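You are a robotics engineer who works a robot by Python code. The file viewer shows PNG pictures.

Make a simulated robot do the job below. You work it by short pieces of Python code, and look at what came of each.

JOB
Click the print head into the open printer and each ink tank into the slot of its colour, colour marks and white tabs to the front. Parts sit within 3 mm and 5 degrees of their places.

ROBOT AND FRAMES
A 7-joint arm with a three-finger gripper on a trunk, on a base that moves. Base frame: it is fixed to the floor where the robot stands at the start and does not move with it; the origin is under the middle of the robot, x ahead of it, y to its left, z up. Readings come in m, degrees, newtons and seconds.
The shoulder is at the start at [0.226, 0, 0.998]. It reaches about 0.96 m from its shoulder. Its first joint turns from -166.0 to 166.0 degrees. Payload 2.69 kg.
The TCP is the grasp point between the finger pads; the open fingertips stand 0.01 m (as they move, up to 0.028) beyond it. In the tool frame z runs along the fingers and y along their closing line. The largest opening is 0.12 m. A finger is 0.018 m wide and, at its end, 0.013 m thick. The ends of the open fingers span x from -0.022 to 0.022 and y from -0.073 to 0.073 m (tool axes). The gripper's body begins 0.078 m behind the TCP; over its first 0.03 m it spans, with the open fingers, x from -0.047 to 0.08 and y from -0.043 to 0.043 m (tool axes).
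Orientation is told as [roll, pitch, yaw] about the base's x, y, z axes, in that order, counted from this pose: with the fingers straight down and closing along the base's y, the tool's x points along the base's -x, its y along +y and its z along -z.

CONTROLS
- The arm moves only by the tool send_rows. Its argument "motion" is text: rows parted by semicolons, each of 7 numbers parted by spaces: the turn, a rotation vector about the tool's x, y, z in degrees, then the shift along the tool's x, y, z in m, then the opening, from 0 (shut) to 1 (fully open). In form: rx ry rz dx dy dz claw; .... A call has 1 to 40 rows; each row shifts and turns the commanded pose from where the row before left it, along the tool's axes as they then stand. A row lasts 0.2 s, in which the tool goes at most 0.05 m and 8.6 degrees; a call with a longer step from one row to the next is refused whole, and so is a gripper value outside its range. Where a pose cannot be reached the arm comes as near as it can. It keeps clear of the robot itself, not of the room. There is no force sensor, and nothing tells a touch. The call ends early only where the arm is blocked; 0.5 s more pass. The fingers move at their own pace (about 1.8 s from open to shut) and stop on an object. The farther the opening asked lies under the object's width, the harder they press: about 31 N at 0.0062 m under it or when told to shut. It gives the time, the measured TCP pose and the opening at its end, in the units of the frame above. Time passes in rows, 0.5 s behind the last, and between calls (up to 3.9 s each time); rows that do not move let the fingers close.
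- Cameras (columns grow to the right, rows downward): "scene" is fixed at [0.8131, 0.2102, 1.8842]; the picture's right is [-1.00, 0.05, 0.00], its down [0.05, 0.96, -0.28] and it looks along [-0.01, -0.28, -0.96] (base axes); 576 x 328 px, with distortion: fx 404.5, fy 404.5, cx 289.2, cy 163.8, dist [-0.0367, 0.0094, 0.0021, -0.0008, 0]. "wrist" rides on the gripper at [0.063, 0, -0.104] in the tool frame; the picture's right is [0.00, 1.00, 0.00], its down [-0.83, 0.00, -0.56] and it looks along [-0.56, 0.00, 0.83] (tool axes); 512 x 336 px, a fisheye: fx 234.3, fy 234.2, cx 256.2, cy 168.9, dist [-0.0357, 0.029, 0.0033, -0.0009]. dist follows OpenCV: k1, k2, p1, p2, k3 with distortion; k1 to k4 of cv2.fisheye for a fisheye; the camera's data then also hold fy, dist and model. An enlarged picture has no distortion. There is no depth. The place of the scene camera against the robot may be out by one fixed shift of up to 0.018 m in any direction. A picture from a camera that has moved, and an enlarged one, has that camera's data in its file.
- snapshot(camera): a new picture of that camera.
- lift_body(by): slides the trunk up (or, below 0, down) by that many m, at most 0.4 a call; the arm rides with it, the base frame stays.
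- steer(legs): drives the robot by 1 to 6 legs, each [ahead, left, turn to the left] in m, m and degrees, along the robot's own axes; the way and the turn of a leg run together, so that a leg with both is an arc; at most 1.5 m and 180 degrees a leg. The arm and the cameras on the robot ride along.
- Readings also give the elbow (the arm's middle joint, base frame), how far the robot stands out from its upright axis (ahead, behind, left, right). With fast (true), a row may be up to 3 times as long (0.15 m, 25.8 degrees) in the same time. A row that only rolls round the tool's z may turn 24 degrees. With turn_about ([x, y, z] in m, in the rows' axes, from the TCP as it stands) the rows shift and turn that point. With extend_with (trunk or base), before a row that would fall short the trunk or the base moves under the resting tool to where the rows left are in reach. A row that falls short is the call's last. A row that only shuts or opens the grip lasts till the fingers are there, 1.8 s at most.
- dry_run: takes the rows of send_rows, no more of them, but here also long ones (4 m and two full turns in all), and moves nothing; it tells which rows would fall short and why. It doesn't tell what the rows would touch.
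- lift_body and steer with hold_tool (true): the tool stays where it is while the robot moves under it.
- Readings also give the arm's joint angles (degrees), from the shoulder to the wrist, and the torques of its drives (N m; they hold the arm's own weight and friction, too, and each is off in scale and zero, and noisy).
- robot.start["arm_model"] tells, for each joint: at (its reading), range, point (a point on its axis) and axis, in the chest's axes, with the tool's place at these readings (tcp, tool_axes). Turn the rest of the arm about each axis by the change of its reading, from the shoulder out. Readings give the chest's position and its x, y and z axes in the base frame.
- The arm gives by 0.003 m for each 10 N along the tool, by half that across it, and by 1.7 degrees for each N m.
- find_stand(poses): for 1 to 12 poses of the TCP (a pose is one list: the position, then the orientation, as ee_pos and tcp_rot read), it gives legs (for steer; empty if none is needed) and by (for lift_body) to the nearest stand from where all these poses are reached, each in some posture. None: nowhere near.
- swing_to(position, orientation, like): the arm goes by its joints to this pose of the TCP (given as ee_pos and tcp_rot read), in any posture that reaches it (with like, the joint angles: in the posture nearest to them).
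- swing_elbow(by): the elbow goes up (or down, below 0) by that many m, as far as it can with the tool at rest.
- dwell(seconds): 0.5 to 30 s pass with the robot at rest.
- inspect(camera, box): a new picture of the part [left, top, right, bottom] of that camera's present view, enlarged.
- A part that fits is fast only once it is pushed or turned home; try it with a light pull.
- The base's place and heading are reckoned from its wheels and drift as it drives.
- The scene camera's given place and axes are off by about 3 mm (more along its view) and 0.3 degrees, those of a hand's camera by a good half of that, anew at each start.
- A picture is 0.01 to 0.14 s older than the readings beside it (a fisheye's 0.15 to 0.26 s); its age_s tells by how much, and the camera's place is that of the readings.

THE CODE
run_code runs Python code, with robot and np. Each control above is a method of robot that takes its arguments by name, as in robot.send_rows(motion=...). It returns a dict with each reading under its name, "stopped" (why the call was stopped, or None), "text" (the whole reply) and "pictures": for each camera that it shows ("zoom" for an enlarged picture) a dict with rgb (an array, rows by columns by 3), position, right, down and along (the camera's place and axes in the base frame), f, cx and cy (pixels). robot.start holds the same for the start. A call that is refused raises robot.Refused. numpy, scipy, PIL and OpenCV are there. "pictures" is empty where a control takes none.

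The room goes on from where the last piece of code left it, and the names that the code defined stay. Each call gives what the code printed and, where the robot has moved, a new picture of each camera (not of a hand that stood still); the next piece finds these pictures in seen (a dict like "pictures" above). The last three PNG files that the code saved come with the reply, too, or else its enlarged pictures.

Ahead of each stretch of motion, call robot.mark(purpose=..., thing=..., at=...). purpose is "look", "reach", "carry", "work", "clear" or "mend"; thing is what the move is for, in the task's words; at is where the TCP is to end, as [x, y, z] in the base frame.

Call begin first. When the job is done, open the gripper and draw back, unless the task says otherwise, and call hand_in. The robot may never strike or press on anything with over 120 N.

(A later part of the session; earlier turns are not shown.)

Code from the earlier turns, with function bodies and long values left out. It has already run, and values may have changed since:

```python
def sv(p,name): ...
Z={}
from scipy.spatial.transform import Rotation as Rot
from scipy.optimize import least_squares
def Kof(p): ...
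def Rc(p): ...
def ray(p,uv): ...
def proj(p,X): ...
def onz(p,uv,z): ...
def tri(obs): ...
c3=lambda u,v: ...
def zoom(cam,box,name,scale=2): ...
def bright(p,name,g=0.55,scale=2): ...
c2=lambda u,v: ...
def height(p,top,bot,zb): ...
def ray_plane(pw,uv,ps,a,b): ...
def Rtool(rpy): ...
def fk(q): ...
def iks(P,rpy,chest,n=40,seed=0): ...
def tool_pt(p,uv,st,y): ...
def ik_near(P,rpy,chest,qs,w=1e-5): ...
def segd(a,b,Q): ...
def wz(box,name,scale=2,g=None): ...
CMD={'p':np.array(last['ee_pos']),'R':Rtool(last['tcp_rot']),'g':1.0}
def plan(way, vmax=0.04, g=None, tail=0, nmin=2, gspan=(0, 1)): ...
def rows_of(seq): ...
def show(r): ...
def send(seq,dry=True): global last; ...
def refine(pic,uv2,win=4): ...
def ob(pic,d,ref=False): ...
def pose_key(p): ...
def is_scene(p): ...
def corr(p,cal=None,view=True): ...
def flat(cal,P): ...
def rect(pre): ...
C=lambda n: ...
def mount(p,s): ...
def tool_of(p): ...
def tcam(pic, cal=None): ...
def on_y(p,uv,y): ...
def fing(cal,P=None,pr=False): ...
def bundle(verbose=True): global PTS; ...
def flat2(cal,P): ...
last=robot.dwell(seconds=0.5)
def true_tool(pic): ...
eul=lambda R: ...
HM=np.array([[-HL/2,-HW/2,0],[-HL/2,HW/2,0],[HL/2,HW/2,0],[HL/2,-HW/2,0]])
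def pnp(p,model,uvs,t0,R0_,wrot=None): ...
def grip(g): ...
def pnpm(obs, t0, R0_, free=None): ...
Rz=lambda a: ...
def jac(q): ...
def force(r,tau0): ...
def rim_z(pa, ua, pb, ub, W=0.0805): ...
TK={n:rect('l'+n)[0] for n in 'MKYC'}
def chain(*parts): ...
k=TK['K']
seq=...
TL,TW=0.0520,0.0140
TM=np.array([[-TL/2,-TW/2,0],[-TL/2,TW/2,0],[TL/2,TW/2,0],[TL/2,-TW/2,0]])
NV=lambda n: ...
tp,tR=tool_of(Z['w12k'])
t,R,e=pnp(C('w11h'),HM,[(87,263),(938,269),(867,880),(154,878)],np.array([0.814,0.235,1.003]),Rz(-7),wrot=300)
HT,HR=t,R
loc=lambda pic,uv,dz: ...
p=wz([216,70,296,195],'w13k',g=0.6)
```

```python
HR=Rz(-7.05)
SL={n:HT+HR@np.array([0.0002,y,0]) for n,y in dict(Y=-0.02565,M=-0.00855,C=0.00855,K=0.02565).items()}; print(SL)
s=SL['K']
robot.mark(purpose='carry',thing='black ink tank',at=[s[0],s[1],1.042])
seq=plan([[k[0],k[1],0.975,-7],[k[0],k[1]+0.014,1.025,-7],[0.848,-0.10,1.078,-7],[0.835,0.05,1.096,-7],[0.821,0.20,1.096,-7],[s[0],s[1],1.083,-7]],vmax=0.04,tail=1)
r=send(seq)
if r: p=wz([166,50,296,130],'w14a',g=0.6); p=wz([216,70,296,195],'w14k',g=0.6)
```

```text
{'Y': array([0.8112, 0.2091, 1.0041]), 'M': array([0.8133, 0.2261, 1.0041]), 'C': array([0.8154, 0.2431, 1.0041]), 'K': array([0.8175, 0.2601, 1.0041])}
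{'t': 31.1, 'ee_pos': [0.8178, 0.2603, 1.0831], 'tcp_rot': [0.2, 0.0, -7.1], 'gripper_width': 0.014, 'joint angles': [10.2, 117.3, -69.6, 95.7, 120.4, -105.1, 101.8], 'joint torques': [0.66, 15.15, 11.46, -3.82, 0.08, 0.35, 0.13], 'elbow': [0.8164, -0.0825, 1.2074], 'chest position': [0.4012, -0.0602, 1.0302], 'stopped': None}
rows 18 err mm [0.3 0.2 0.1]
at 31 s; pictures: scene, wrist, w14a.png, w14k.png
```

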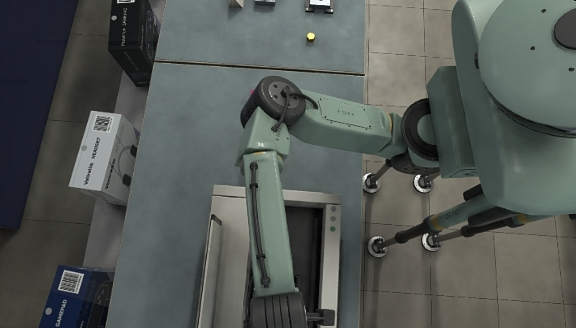

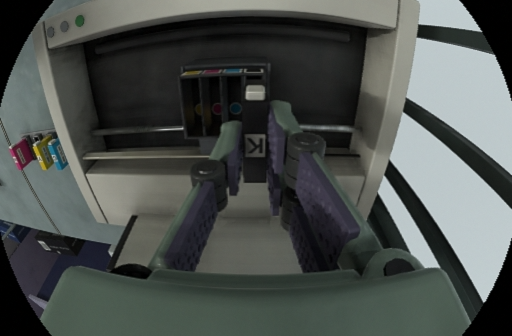

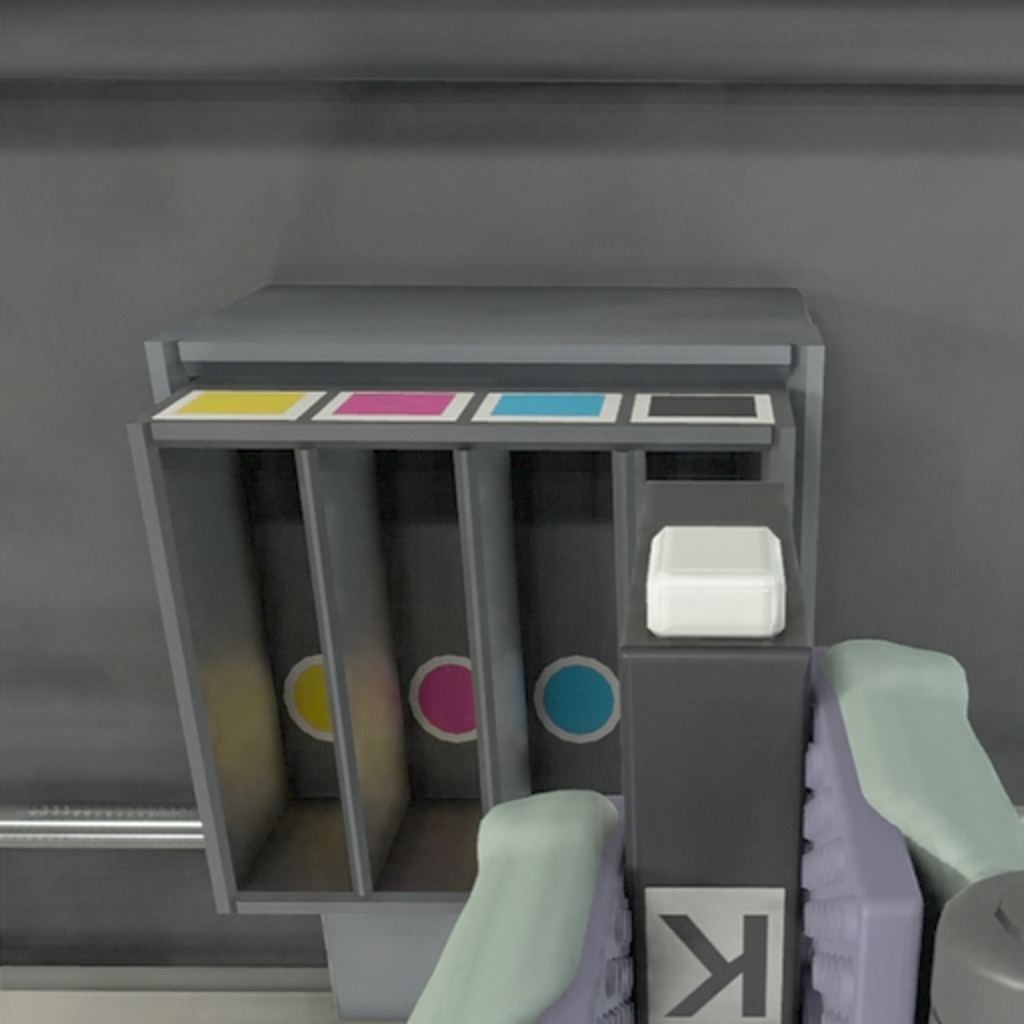

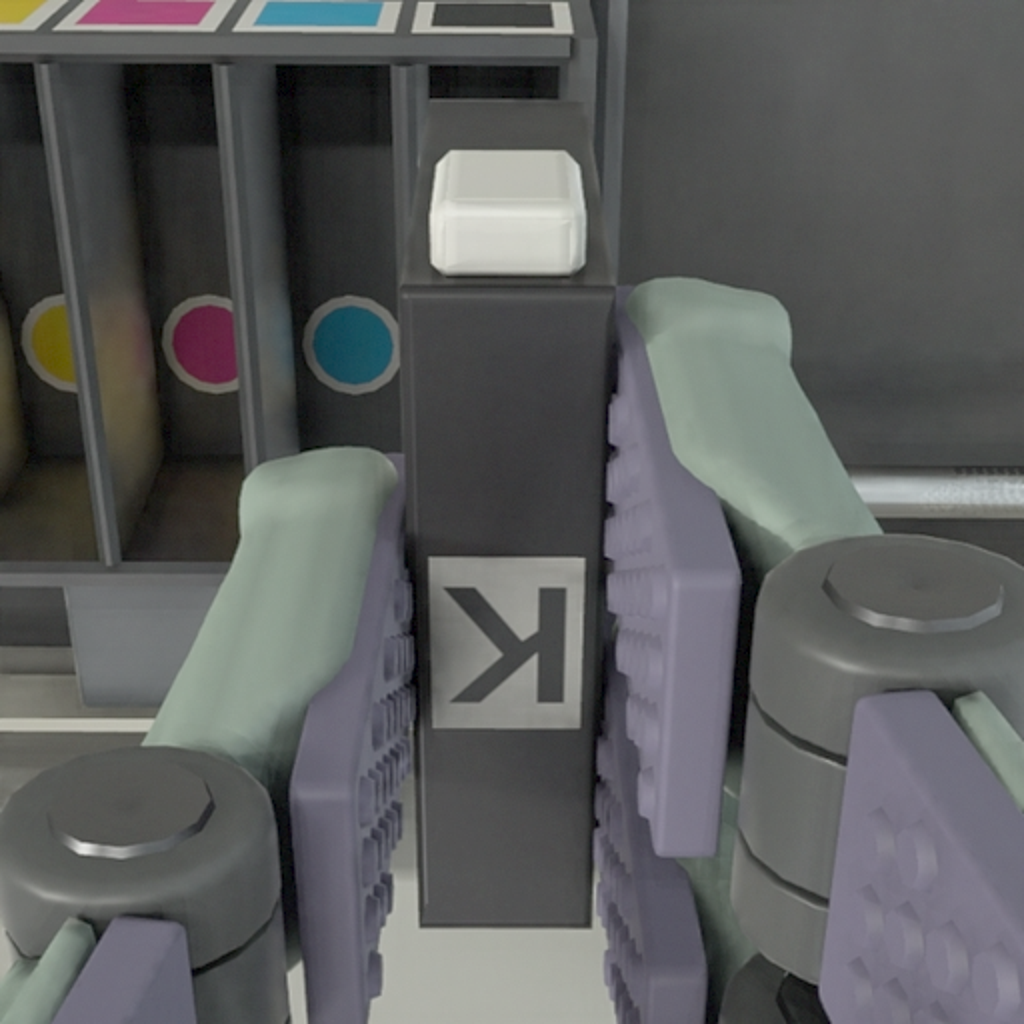

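```python
TH=0.057
def fit(obs,t0,yaw,wt=0.0,free=None):
    # rigid fit; wt pulls the tilt to level (px per rad)
    def f(x):
        R=Rot.from_rotvec(x[3:6]).as_matrix()@Rz(yaw)
        return np.concatenate([proj(p,R@(m(x[6:]) if callable(m) else np.array(m))+x[:3])[0]-np.array(c2(*u)) for p,m,u in obs]+[x[3:5]*wt])
    o=least_squares(f,np.r_[t0,0,0,0,free if free is not None else []]); R=Rot.from_rotvec(o.x[3:6]).as_matrix()@Rz(yaw)
    return o.x[:3],R,np.abs(o.fun).max(),o.x[6:]
E=lambda R:Rot.from_matrix(R).as_euler('xyz',degrees=True).round(2)
def tank_fit(pic,top,bot):
    p=NV(pic); tp,tR=tool_of(Z[pic])
    o=[(p,TM[i],top[i]) for i in range(4)]+[(p,TM[i]-[0,0,TH],bot[i]) for i in range(len(bot))]
    t,R,e,_=fit(o,tp-[0,0,0.013],-7,wt=20); b=t-R[:,2]*TH
    print('tank top',t,E(R),'err',round(e,2),'bottom',b,'| tool',tp,eul(tR).round(2),'in tool',tR.T@(t-tp)); return t,R,b
def head_fit(obs):
    t,R,e,_=fit([(NV(pic),m,u) for pic,m,u in obs],HT,-7,wt=300); print('head',t,E(R),'err',round(e,2)); return t,R
SY=dict(Y=-0.02565,M=-0.00855,C=0.00855,K=0.02565)
CM=np.array([[-0.0334,-0.0402,-0.0253],[-0.0334,0.0402,-0.0253]])
tt,tRr,tb=tank_fit('w14k',[(401,286),(615,287),(591,927),(420,926)],[(429,99),(582,101)])
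ht,hR=head_fit([('w14a',HM[0],(127,423)),('w14a',HM[1],(795,428)),('w14a',HM[3],(217,912)),('w14a',[-0.0262,-0.0171,-0.001],(305,450)),('w14a',[-0.0262,0,-0.001],(463,451)),('w14a',[-0.0262,0.0171,-0.001],(622,452)),('w14a',[0.0267,-0.0171,-0.001],(364,893))])
print('bottom in head frame (mm)',(hR.T@(tb-ht)*1000).round(2),'top',(hR.T@(tt-ht)*1000).round(2),'rel rot',E(hR.T@tRr))
print('carr',rim_z('w14a',(145,341),'w14a',(824,346),0.0804))
```

```text
tank top [0.8189 0.2608 1.0711] [-0.31 -0.28 -7.11] err 0.41 bottom [0.8191 0.2605 1.0141] | tool [0.8185 0.261  1.0837] [ 0.01  0.12 -7.09] in tool [-0.0004 -0.0001  0.0126]
head [0.8149 0.2336 1.0049] [ 0.01  0.05 -7.21] err 0.83
bottom in head frame (mm) [ 0.77 27.14  9.21] top [ 0.44 27.46 66.2 ] rel rot [-0.32 -0.34  0.09]
carr [0.7817 0.2376 0.9795]
at 31 s; pictures: none, as the robot has not moved
```

```python
P=CMD['p']+HR@np.array([-0.0005,-0.0015,-0.007])
r=send(plan([[*P,-7]],vmax=0.005,tail=1))
p=wz([166,50,296,130],'w15a',g=0.6); p=wz([226,62,286,112],'w15b',g=0.6)
```

```text
{'t': 31.8, 'ee_pos': [0.8182, 0.2592, 1.0745], 'tcp_rot': [0.1, 0.0, -7.1], 'gripper_width': 0.014, 'joint angles': [10.8, 116.7, -69.8, 97.0, 120.0, -104.6, 102.1], 'joint torques': [0.56, 15.34, 11.44, -3.81, 0.0, 0.34, 0.17], 'elbow': [0.8194, -0.0841, 1.2043], 'chest position': [0.4012, -0.0601, 1.0302], 'stopped': None}
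rows 3 err mm [ 1.3  0.6 -1.5]
at 32 s; pictures: scene, wrist, w15a.png, w15b.png
```

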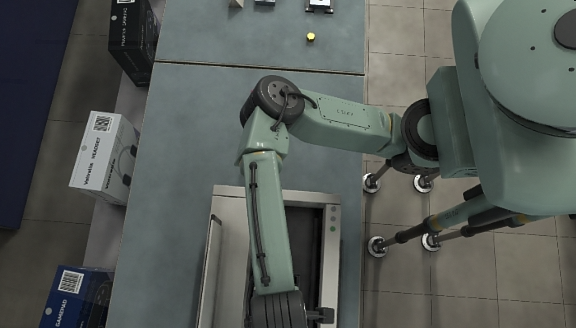

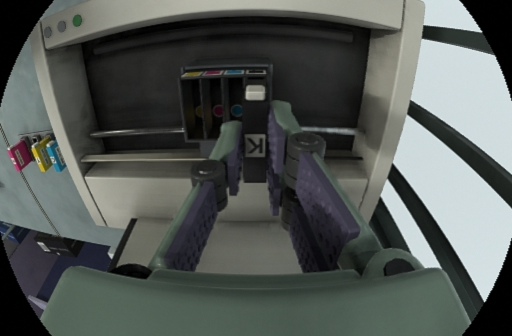

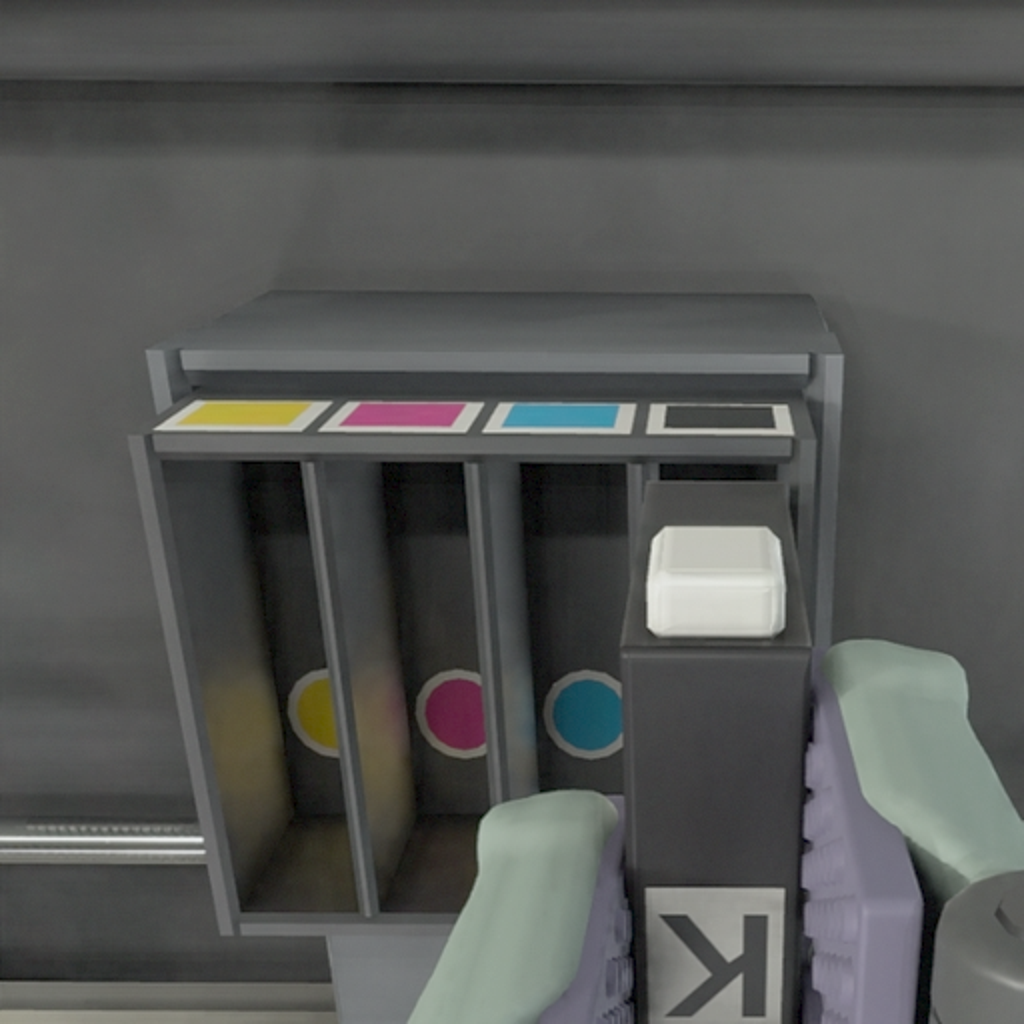

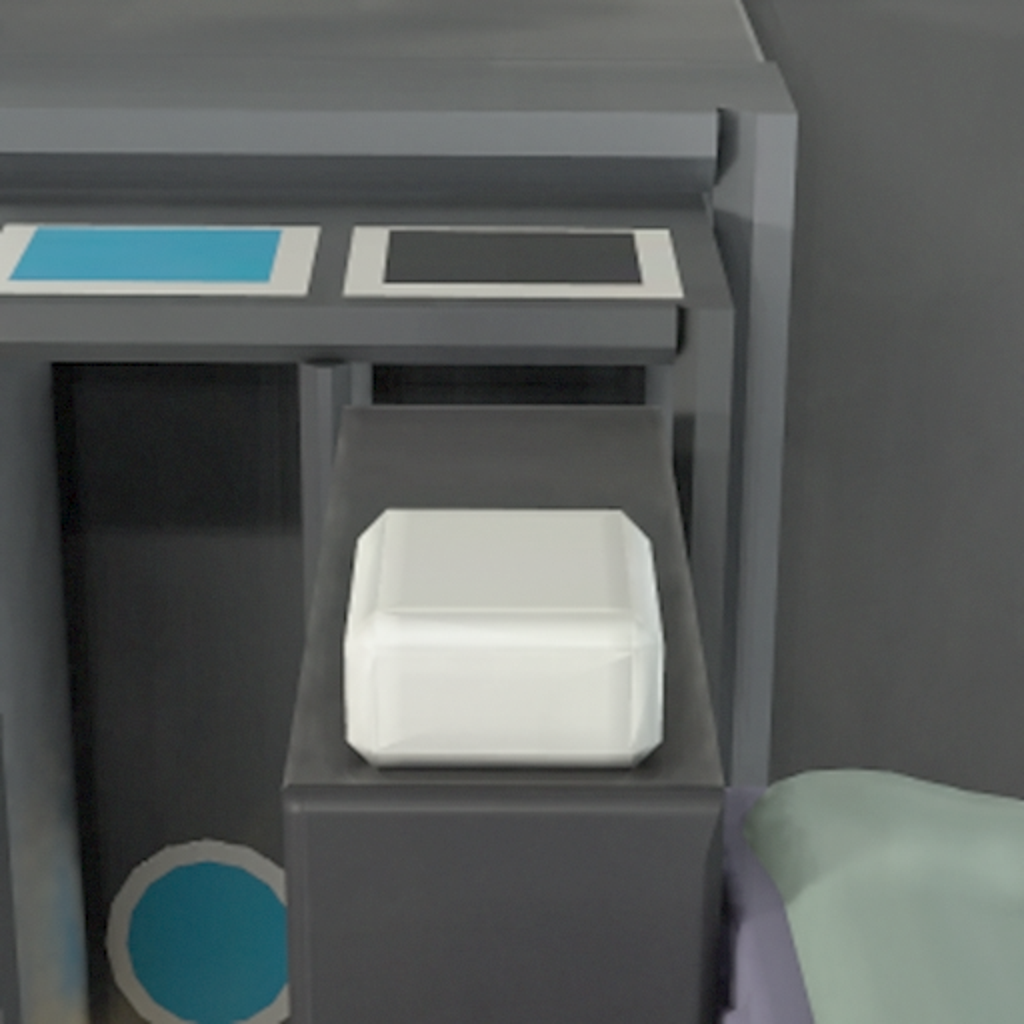

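```python
tp,tR=tool_of(Z['w14k']); inT=(tR.T@(tt-tp),tR.T@tRr)
def held(pic):
    tp,tR=tool_of(Z[pic]); t=tp+tR@inT[0]; R=tR@inT[1]; return t,R,t-R[:,2]*TH
def rel(pic,ht,hR):
    t,R,b=held(pic); print('bottom in head frame (mm)',(hR.T@(b-ht)*1000).round(2),'top',(hR.T@(t-ht)*1000).round(2),'rel rot',E(hR.T@R))
ht,hR=head_fit([('w15a',HM[0],(129,435)),('w15a',HM[1],(816,440)),('w15a',HM[3],(221,934)),('w15a',[-0.0262,-0.0171,-0.001],(309,462)),('w15a',[-0.0262,0,-0.001],(472,463)),('w15a',[-0.0262,0.0171,-0.001],(636,464)),('w15a',[0.0267,-0.0171,-0.001],(370,915))])
rel('w15a',ht,hR)
f=lambda uv,dz:((onz(NV('w15b'),c2(*uv),ht[2]+dz)-ht)@hR*1000).round(2)
print('front outer',f((500,303),0),'flat end',f((500,346),0),'chamfer end',f((500,365),-0.001),'part',f((300,364),-.002),f((343,364),-.002),'wall',f((673,366),-.001))
print('tank foot',f((345,406),0.002),f((659,408),0.002))
```

```text
head [0.8146 0.2333 1.003 ] [ 0.04  0.05 -7.25] err 1.32
bottom in head frame (mm) [ 0.74 25.29  3.21] top [ 0.43 25.72 60.21] rel rot [-0.43 -0.32  0.02]
front outer [-29.01  25.31  -0.04] flat end [-27.19  25.32  -0.04] chamfer end [-26.18  25.32  -1.04] part [-25.97  16.13  -2.04] [-25.98  18.1   -2.04] wall [-26.19  33.22  -1.05]
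tank foot [-24.98  18.33   1.96] [-24.99  32.52   1.96]
at 32 s; pictures: none, as the robot has not moved
```

```python
TAU1=last['joint torques']
P=CMD['p']+HR@np.array([-0.0006,0.0002,0])
r=send(plan([[P[0],P[1],1.072,-7],[P[0],P[1],1.0415,-7]],vmax=0.008,tail=1)); print(force(last,TAU1))
p=wz([140,55,300,175],'w16a',g=0.6); print(tool_of(p)[0])
```

```text
{'t': 33.4, 'ee_pos': [0.8184, 0.2603, 1.0447], 'tcp_rot': [0.4, -0.1, -7.1], 'gripper_width': 0.014, 'joint angles': [11.5, 114.1, -71.3, 100.8, 117.6, -101.8, 103.5], 'joint torques': [0.4, 13.55, 8.73, -2.44, 0.63, -0.3, 0.12], 'elbow': [0.8219, -0.0912, 1.1872], 'chest position': [0.401, -0.0602, 1.0302], 'stopped': None}
rows 8 err mm [2.1 1.4 3.2]
(array([1.5429, 1.7013, 7.4145]), np.float64(7.800594123377048))
[0.8175 0.259  1.045 ]
at 33 s; pictures: scene, wrist, w16a.png
```

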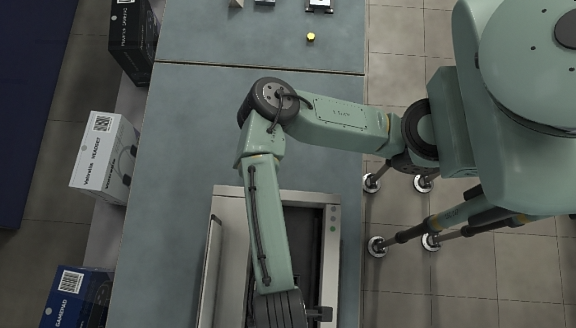

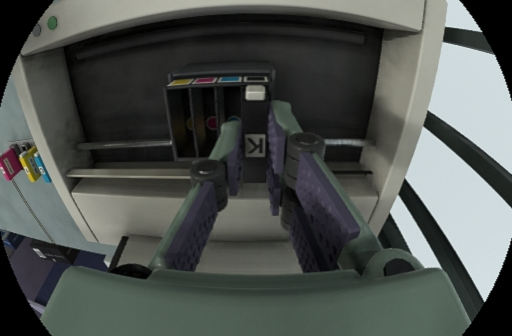

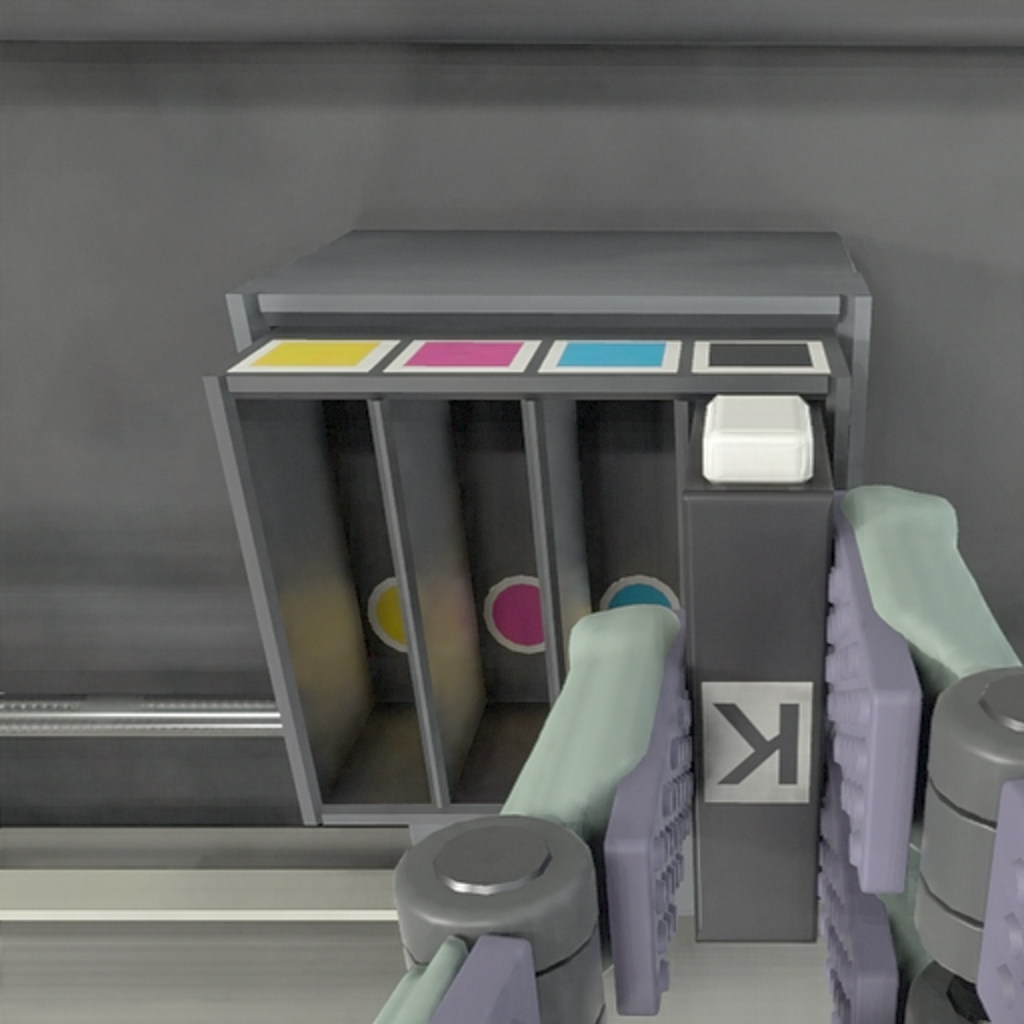

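```python
ht,hR=head_fit([('w16a',HM[0],(203,377)),('w16a',HM[1],(849,377)),('w16a',HM[3],(305,824)),('w16a',[-0.0262,-0.0171,-0.001],(376,401)),('w16a',[-0.0262,0,-0.001],(529,402)),('w16a',[-0.0262,0.0171,-0.001],(682,402)),('w16a',[0.0267,-0.0171,-0.001],(438,806))])
rel('w16a',ht,hR)
robot.mark(purpose='work',thing='black ink tank',at=[P[0],P[1],1.041])
r=send(plan([[P[0]+0.0004,P[1]+0.0003,1.0335,-7]],vmax=0.004,tail=1)); print(force(last,TAU1))
p=wz([140,55,300,175],'w17a',g=0.6); print(tool_of(p)[0])
```

```text
head [0.8142 0.2337 1.0033] [-0.02 -0.05 -7.02] err 1.36
bottom in head frame (mm) [  1.14  25.47 -27.91] top [ 0.65 25.43 29.09] rel rot [ 0.04 -0.49 -0.07]
{'t': 34.5, 'ee_pos': [0.8174, 0.2618, 1.038], 'tcp_rot': [0.4, -0.2, -7.1], 'gripper_width': 0.014, 'joint angles': [11.6, 113.6, -71.7, 101.5, 117.0, -101.3, 103.7], 'joint torques': [1.01, 12.07, 6.92, -1.2, 0.54, -0.36, 0.19], 'elbow': [0.8287, -0.0896, 1.1863], 'chest position': [0.4008, -0.0602, 1.0303], 'stopped': None}
rows 4 err mm [0.7 2.6 4.5]
(array([ 1.676 ,  3.0449, 12.8175]), np.float64(13.579284315229895))
[0.8176 0.2591 1.0397]
at 35 s; pictures: scene, wrist, w17a.png
```

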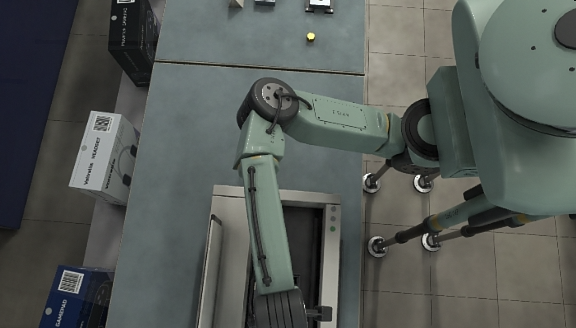

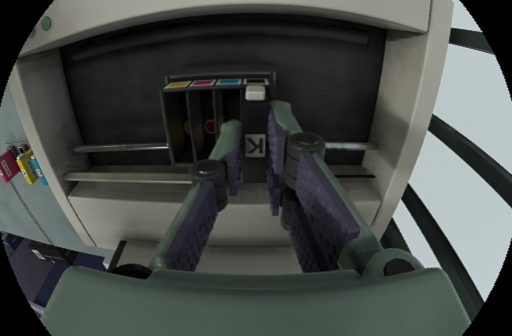

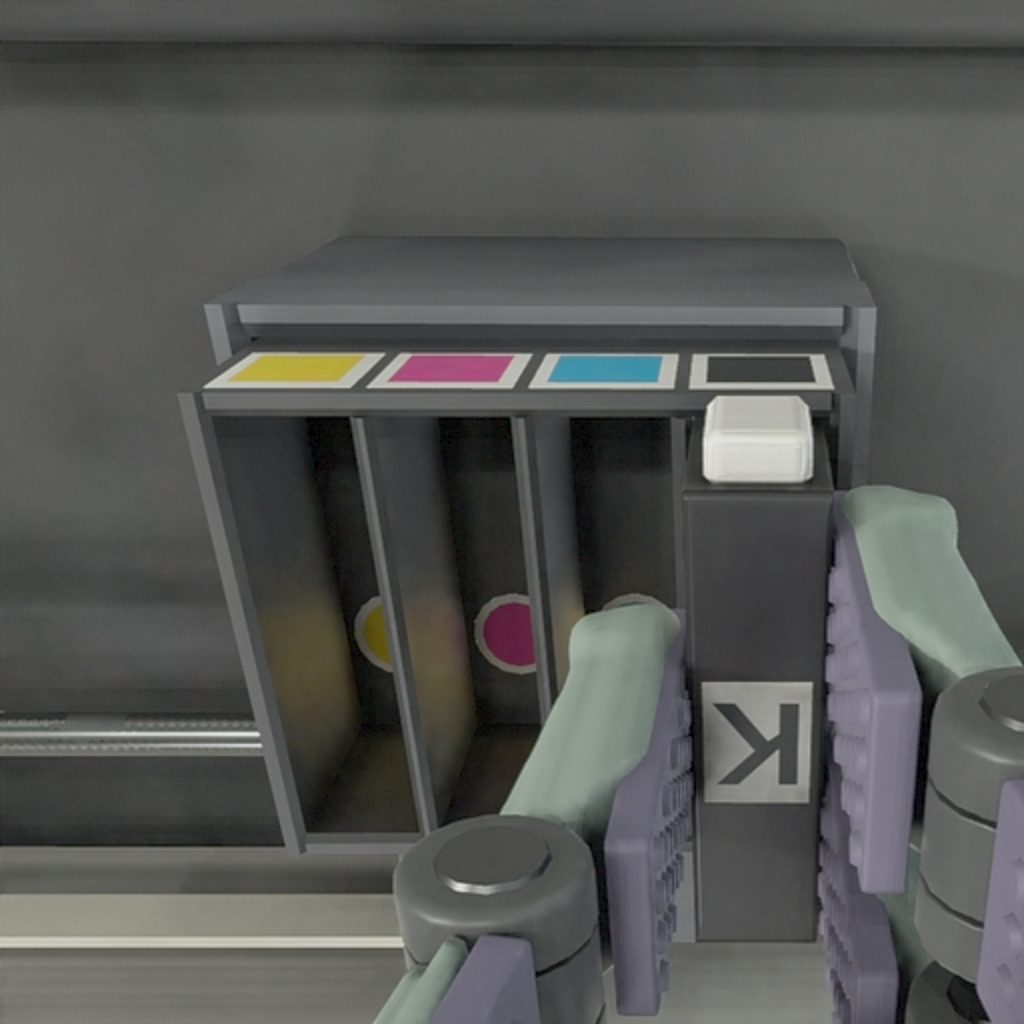

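```python
ht,hR=head_fit([('w17a',HM[0],(178,393)),('w17a',HM[1],(854,394)),('w17a',HM[3],(287,852)),('w17a',[-0.0262,-0.0171,-0.001],(359,418)),('w17a',[-0.0262,0,-0.001],(519,418)),('w17a',[-0.0262,0.0171,-0.001],(679,419))])
rel('w17a',ht,hR)
r=send(plan([[P[0]+0.0004,P[1]+0.0006,1.029,-7]],vmax=0.004,tail=1)); print(force(last,TAU1))
p=wz([140,55,300,175],'w18a',g=0.6); print(tool_of(p)[0])
```

```text
head [0.8142 0.2339 1.0053] [-0.   -0.02 -7.16] err 0.95
bottom in head frame (mm) [  1.19  25.48 -35.11] top [ 0.61 25.4  21.88] rel rot [ 0.08 -0.57 -0.03]
{'t': 35.2, 'ee_pos': [0.8175, 0.2619, 1.0377], 'tcp_rot': [0.3, -0.2, -7.0], 'gripper_width': 0.014, 'joint angles': [11.4, 113.4, -71.9, 101.3, 116.9, -101.4, 103.7], 'joint torques': [-0.4, 10.83, 4.21, -0.34, 0.69, 0.08, 0.19], 'elbow': [0.8261, -0.0926, 1.1826], 'chest position': [0.3992, -0.0616, 1.0318], 'stopped': None}
rows 3 err mm [0.8 2.4 8.7]
(array([ 2.2361,  0.2303, 20.2439]), np.float64(20.26202979393672))
[0.8177 0.2593 1.0395]
at 35 s; pictures: scene, wrist, w18a.png
```

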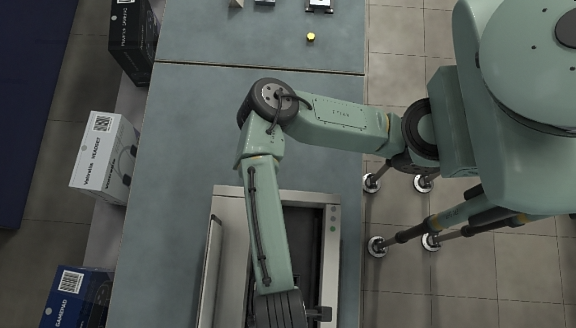

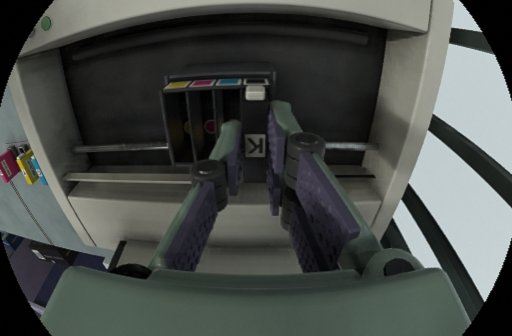

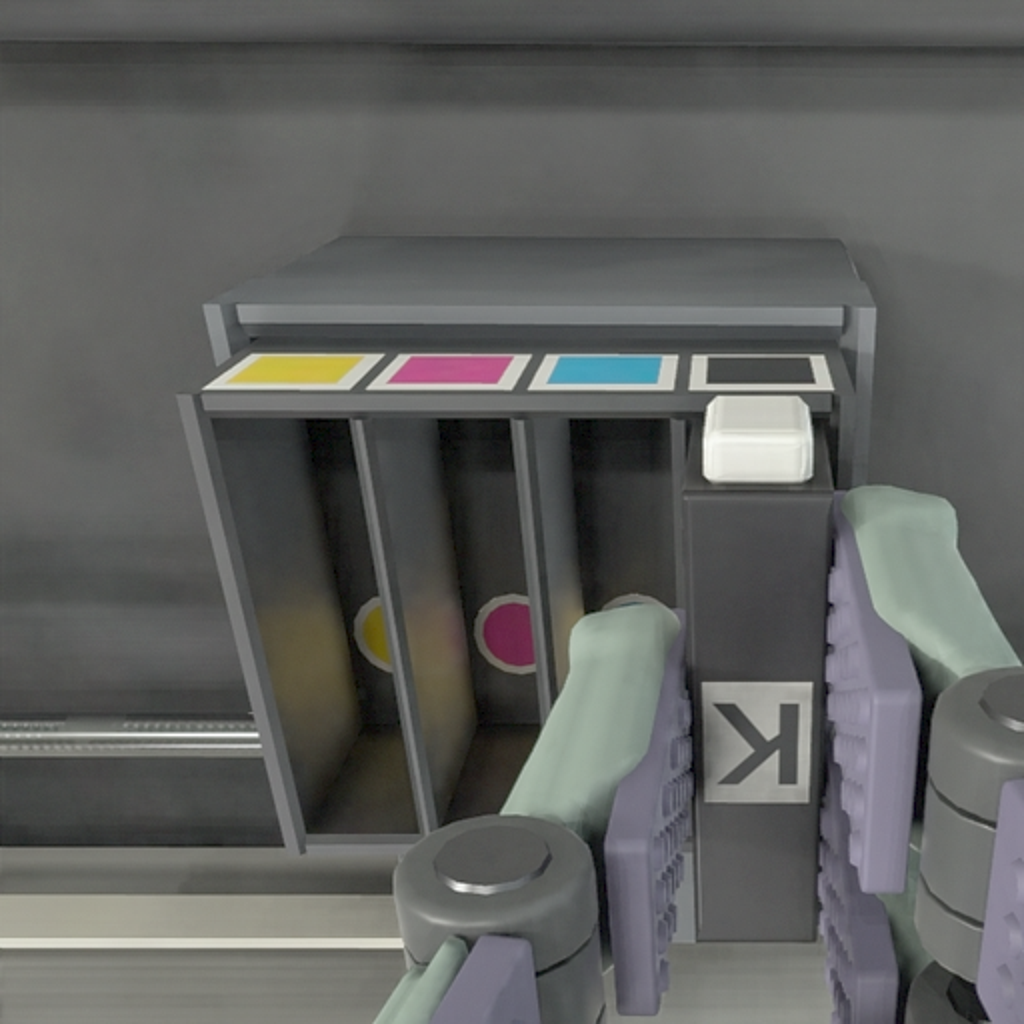

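```python
r=send(plan([[P[0]+0.0006,P[1]+0.0008,1.0415,-7]],vmax=0.008,tail=1)); print(force(last,TAU1))
p=wz([140,55,300,175],'w19a',g=0.6); print(tool_of(p)[0])
```

```text
{'t': 35.9, 'ee_pos': [0.8179, 0.2622, 1.0381], 'tcp_rot': [0.1, 0.1, -7.1], 'gripper_width': 0.014, 'joint angles': [11.2, 113.5, -71.7, 101.0, 117.2, -101.9, 103.6], 'joint torques': [1.03, 16.82, 13.59, -4.42, -0.04, 0.11, 0.16], 'elbow': [0.8285, -0.0887, 1.1817], 'chest position': [0.402, -0.0602, 1.0306], 'stopped': None}
rows 3 err mm [ 1.   2.5 -3.4]
(array([ 0.2882,  1.4587, -6.2551]), np.float64(-5.889473994063285))
[0.8189 0.2602 1.0392]
at 36 s; pictures: scene, wrist, w19a.png
```

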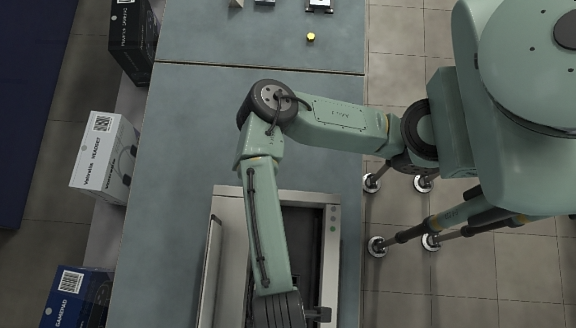

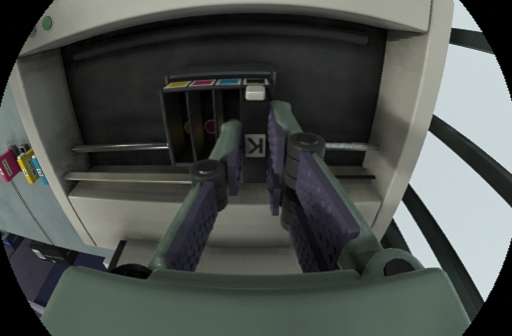

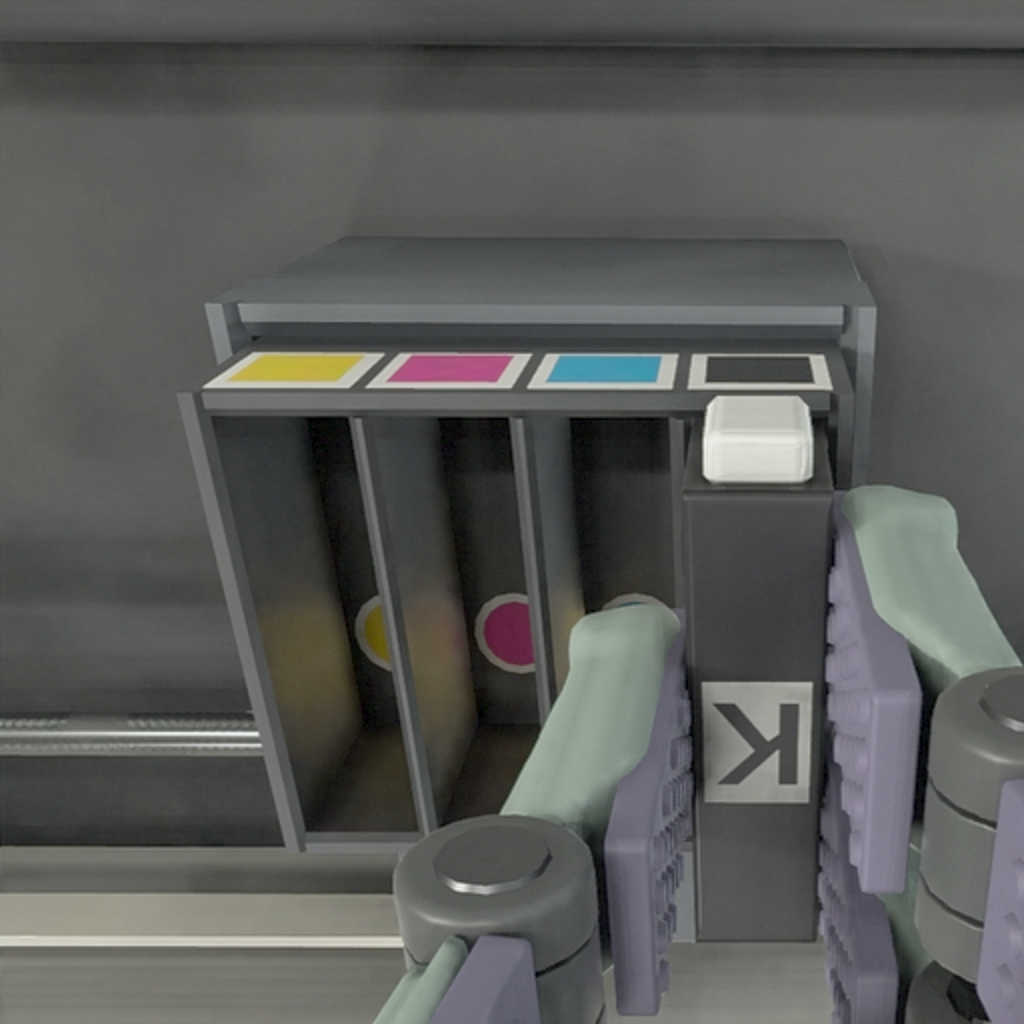

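```python
TK={n:rect('l'+n)[0] for n in 'MKYC'}
robot.mark(purpose='clear',thing='black ink tank',at=[0.818,0.258,1.072])
r=grip(0.3)
k=TK['M']; c=CMD['p']
robot.mark(purpose='reach',thing='magenta ink tank',at=[k[0],k[1],0.934])
seq=chain(([[c[0],c[1]-0.001,1.068,-7],[0.825,0.18,1.08,-7],[0.843,-0.03,1.062,-7],[k[0],k[1]+0.035,1.01,-7],[k[0],k[1],0.968,-7]],dict(vmax=0.045)),
          ([[k[0],k[1],0.934,-7]],dict(vmax=0.02,tail=1)))
r=send(seq)
p=wz([196,70,316,220],'w20m',g=0.7)
p=zoom('scene',[255,268,310,318],'s20h'); bright(p,'s20h',0.6)
```

```text
{'t': 36.7, 'ee_pos': [0.8177, 0.2591, 1.0423], 'tcp_rot': [0.1, 0.1, -7.1], 'gripper_width': 0.036, 'joint angles': [11.2, 113.7, -71.6, 100.7, 117.4, -102.1, 103.6], 'joint torques': [0.48, 15.33, 11.25, -3.58, 0.02, 0.3, 0.17], 'elbow': [0.8261, -0.0916, 1.1859], 'chest position': [0.4, -0.059, 1.0304], 'stopped': None}
rows 1 err mm [ 0.8 -0.6  0.8]
{'t': 40.6, 'ee_pos': [0.8496, -0.2572, 0.9331], 'tcp_rot': [0.1, 0.1, -7.1], 'gripper_width': 0.036, 'joint angles': [91.0, 100.3, -74.2, 119.4, 106.9, -98.5, 38.3], 'joint torques': [0.65, 15.49, 11.82, -2.4, 0.13, 0.17, 0.15], 'elbow': [0.5284, -0.4109, 1.109], 'chest position': [0.4004, -0.0609, 1.0317], 'stopped': None}
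rows 18 err mm [ 1.1  1.4 -0.9]
at 41 s; pictures: scene, wrist, w20m.png, s20h.png
```

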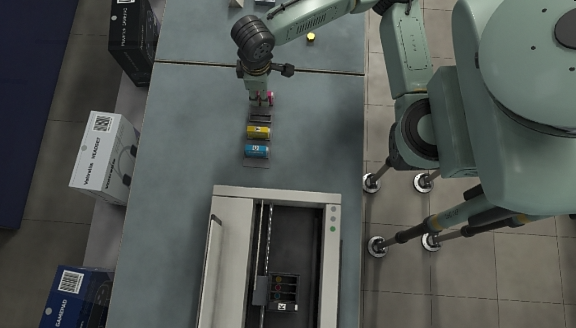

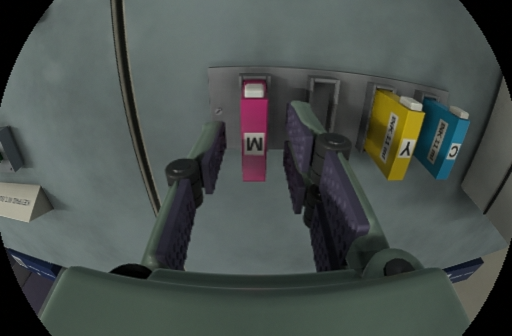

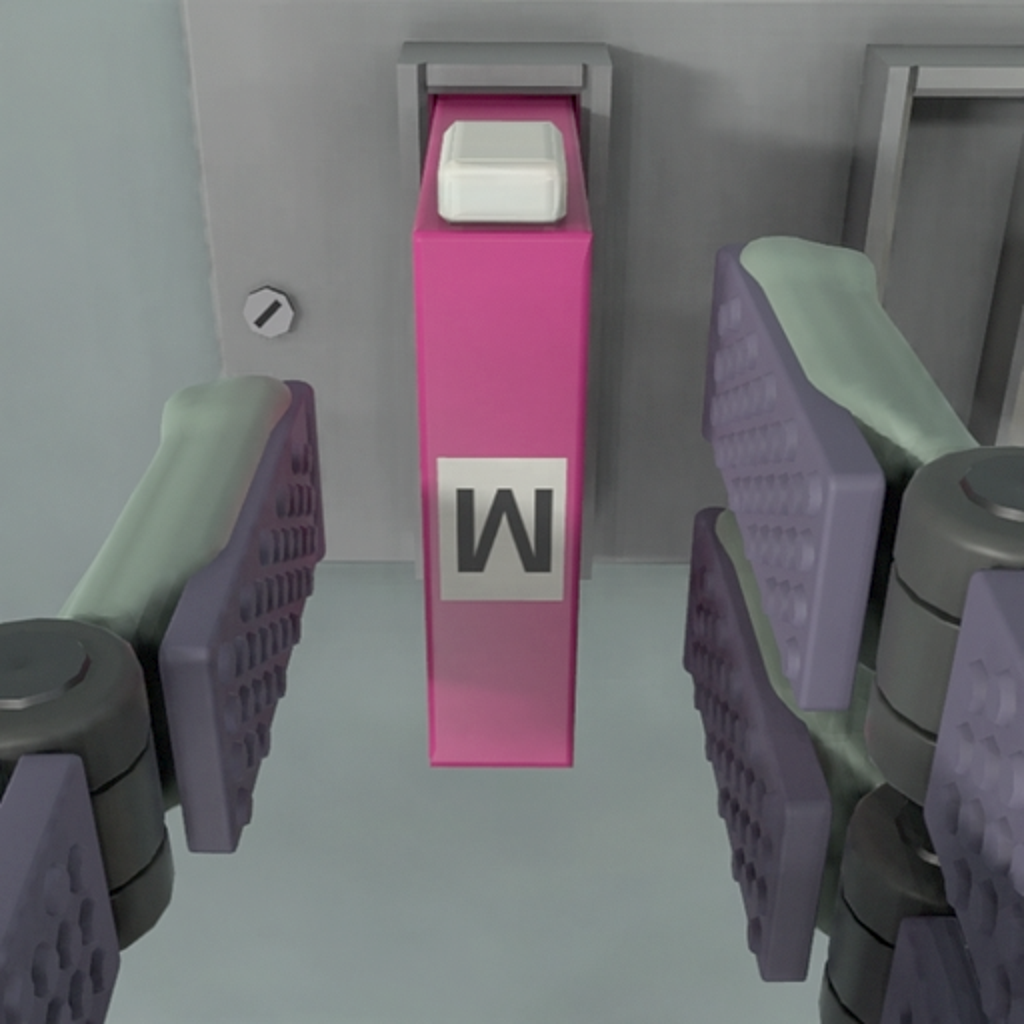

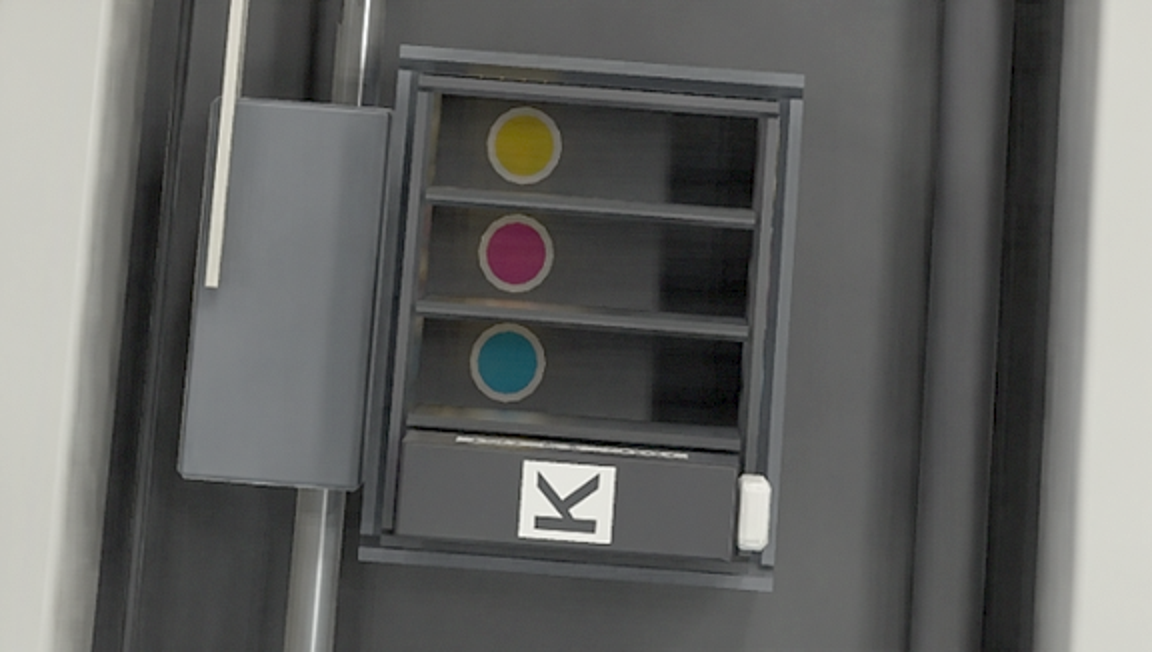

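```python
r=grip(0.0)
assert 0.011<r['gripper_width']<0.016
s=SL['M']+HR@np.array([-0.0008,-0.001,0])
robot.mark(purpose='carry',thing='magenta ink tank',at=[s[0],s[1],1.039])
seq=plan([[k[0],k[1],0.975,-7],[k[0],k[1]+0.02,1.022,-7],[0.844,-0.11,1.078,-7],[0.831,0.04,1.096,-7],[0.817,0.18,1.096,-7],[s[0],s[1],1.0785,-7]],vmax=0.042,tail=1)
r=send(seq)
if r: p=wz([196,52,326,132],'w21a',g=0.6); p=wz([216,70,296,195],'w21k',g=0.6); p=wz([226,62,286,112],'w21b',g=0.6)
```

```text
{'t': 41.6, 'ee_pos': [0.8496, -0.2572, 0.9331], 'tcp_rot': [0.1, 0.1, -7.1], 'gripper_width': 0.0137, 'joint angles': [91.0, 100.3, -74.2, 119.4, 106.9, -98.5, 38.3], 'joint torques': [0.42, 14.84, 11.52, -2.64, 0.04, 0.22, 0.14], 'elbow': [0.5284, -0.4109, 1.109], 'chest position': [0.4005, -0.0609, 1.0317], 'stopped': None}
rows 1 err mm [ 1.1  1.4 -0.9]
{'t': 45.2, 'ee_pos': [0.8128, 0.2267, 1.0789], 'tcp_rot': [0.0, 0.1, -7.1], 'gripper_width': 0.0137, 'joint angles': [17.5, 118.5, -68.1, 101.7, 123.3, -103.1, 100.9], 'joint torques': [0.94, 14.07, 11.28, -4.55, -0.04, 0.3, 0.17], 'elbow': [0.8075, -0.1211, 1.214], 'chest position': [0.4009, -0.06, 1.0317], 'stopped': None}
rows 17 err mm [0.4 1.5 0.4]
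at 45 s; pictures: scene, wrist, w21a.png, w21k.png, w21b.png
```

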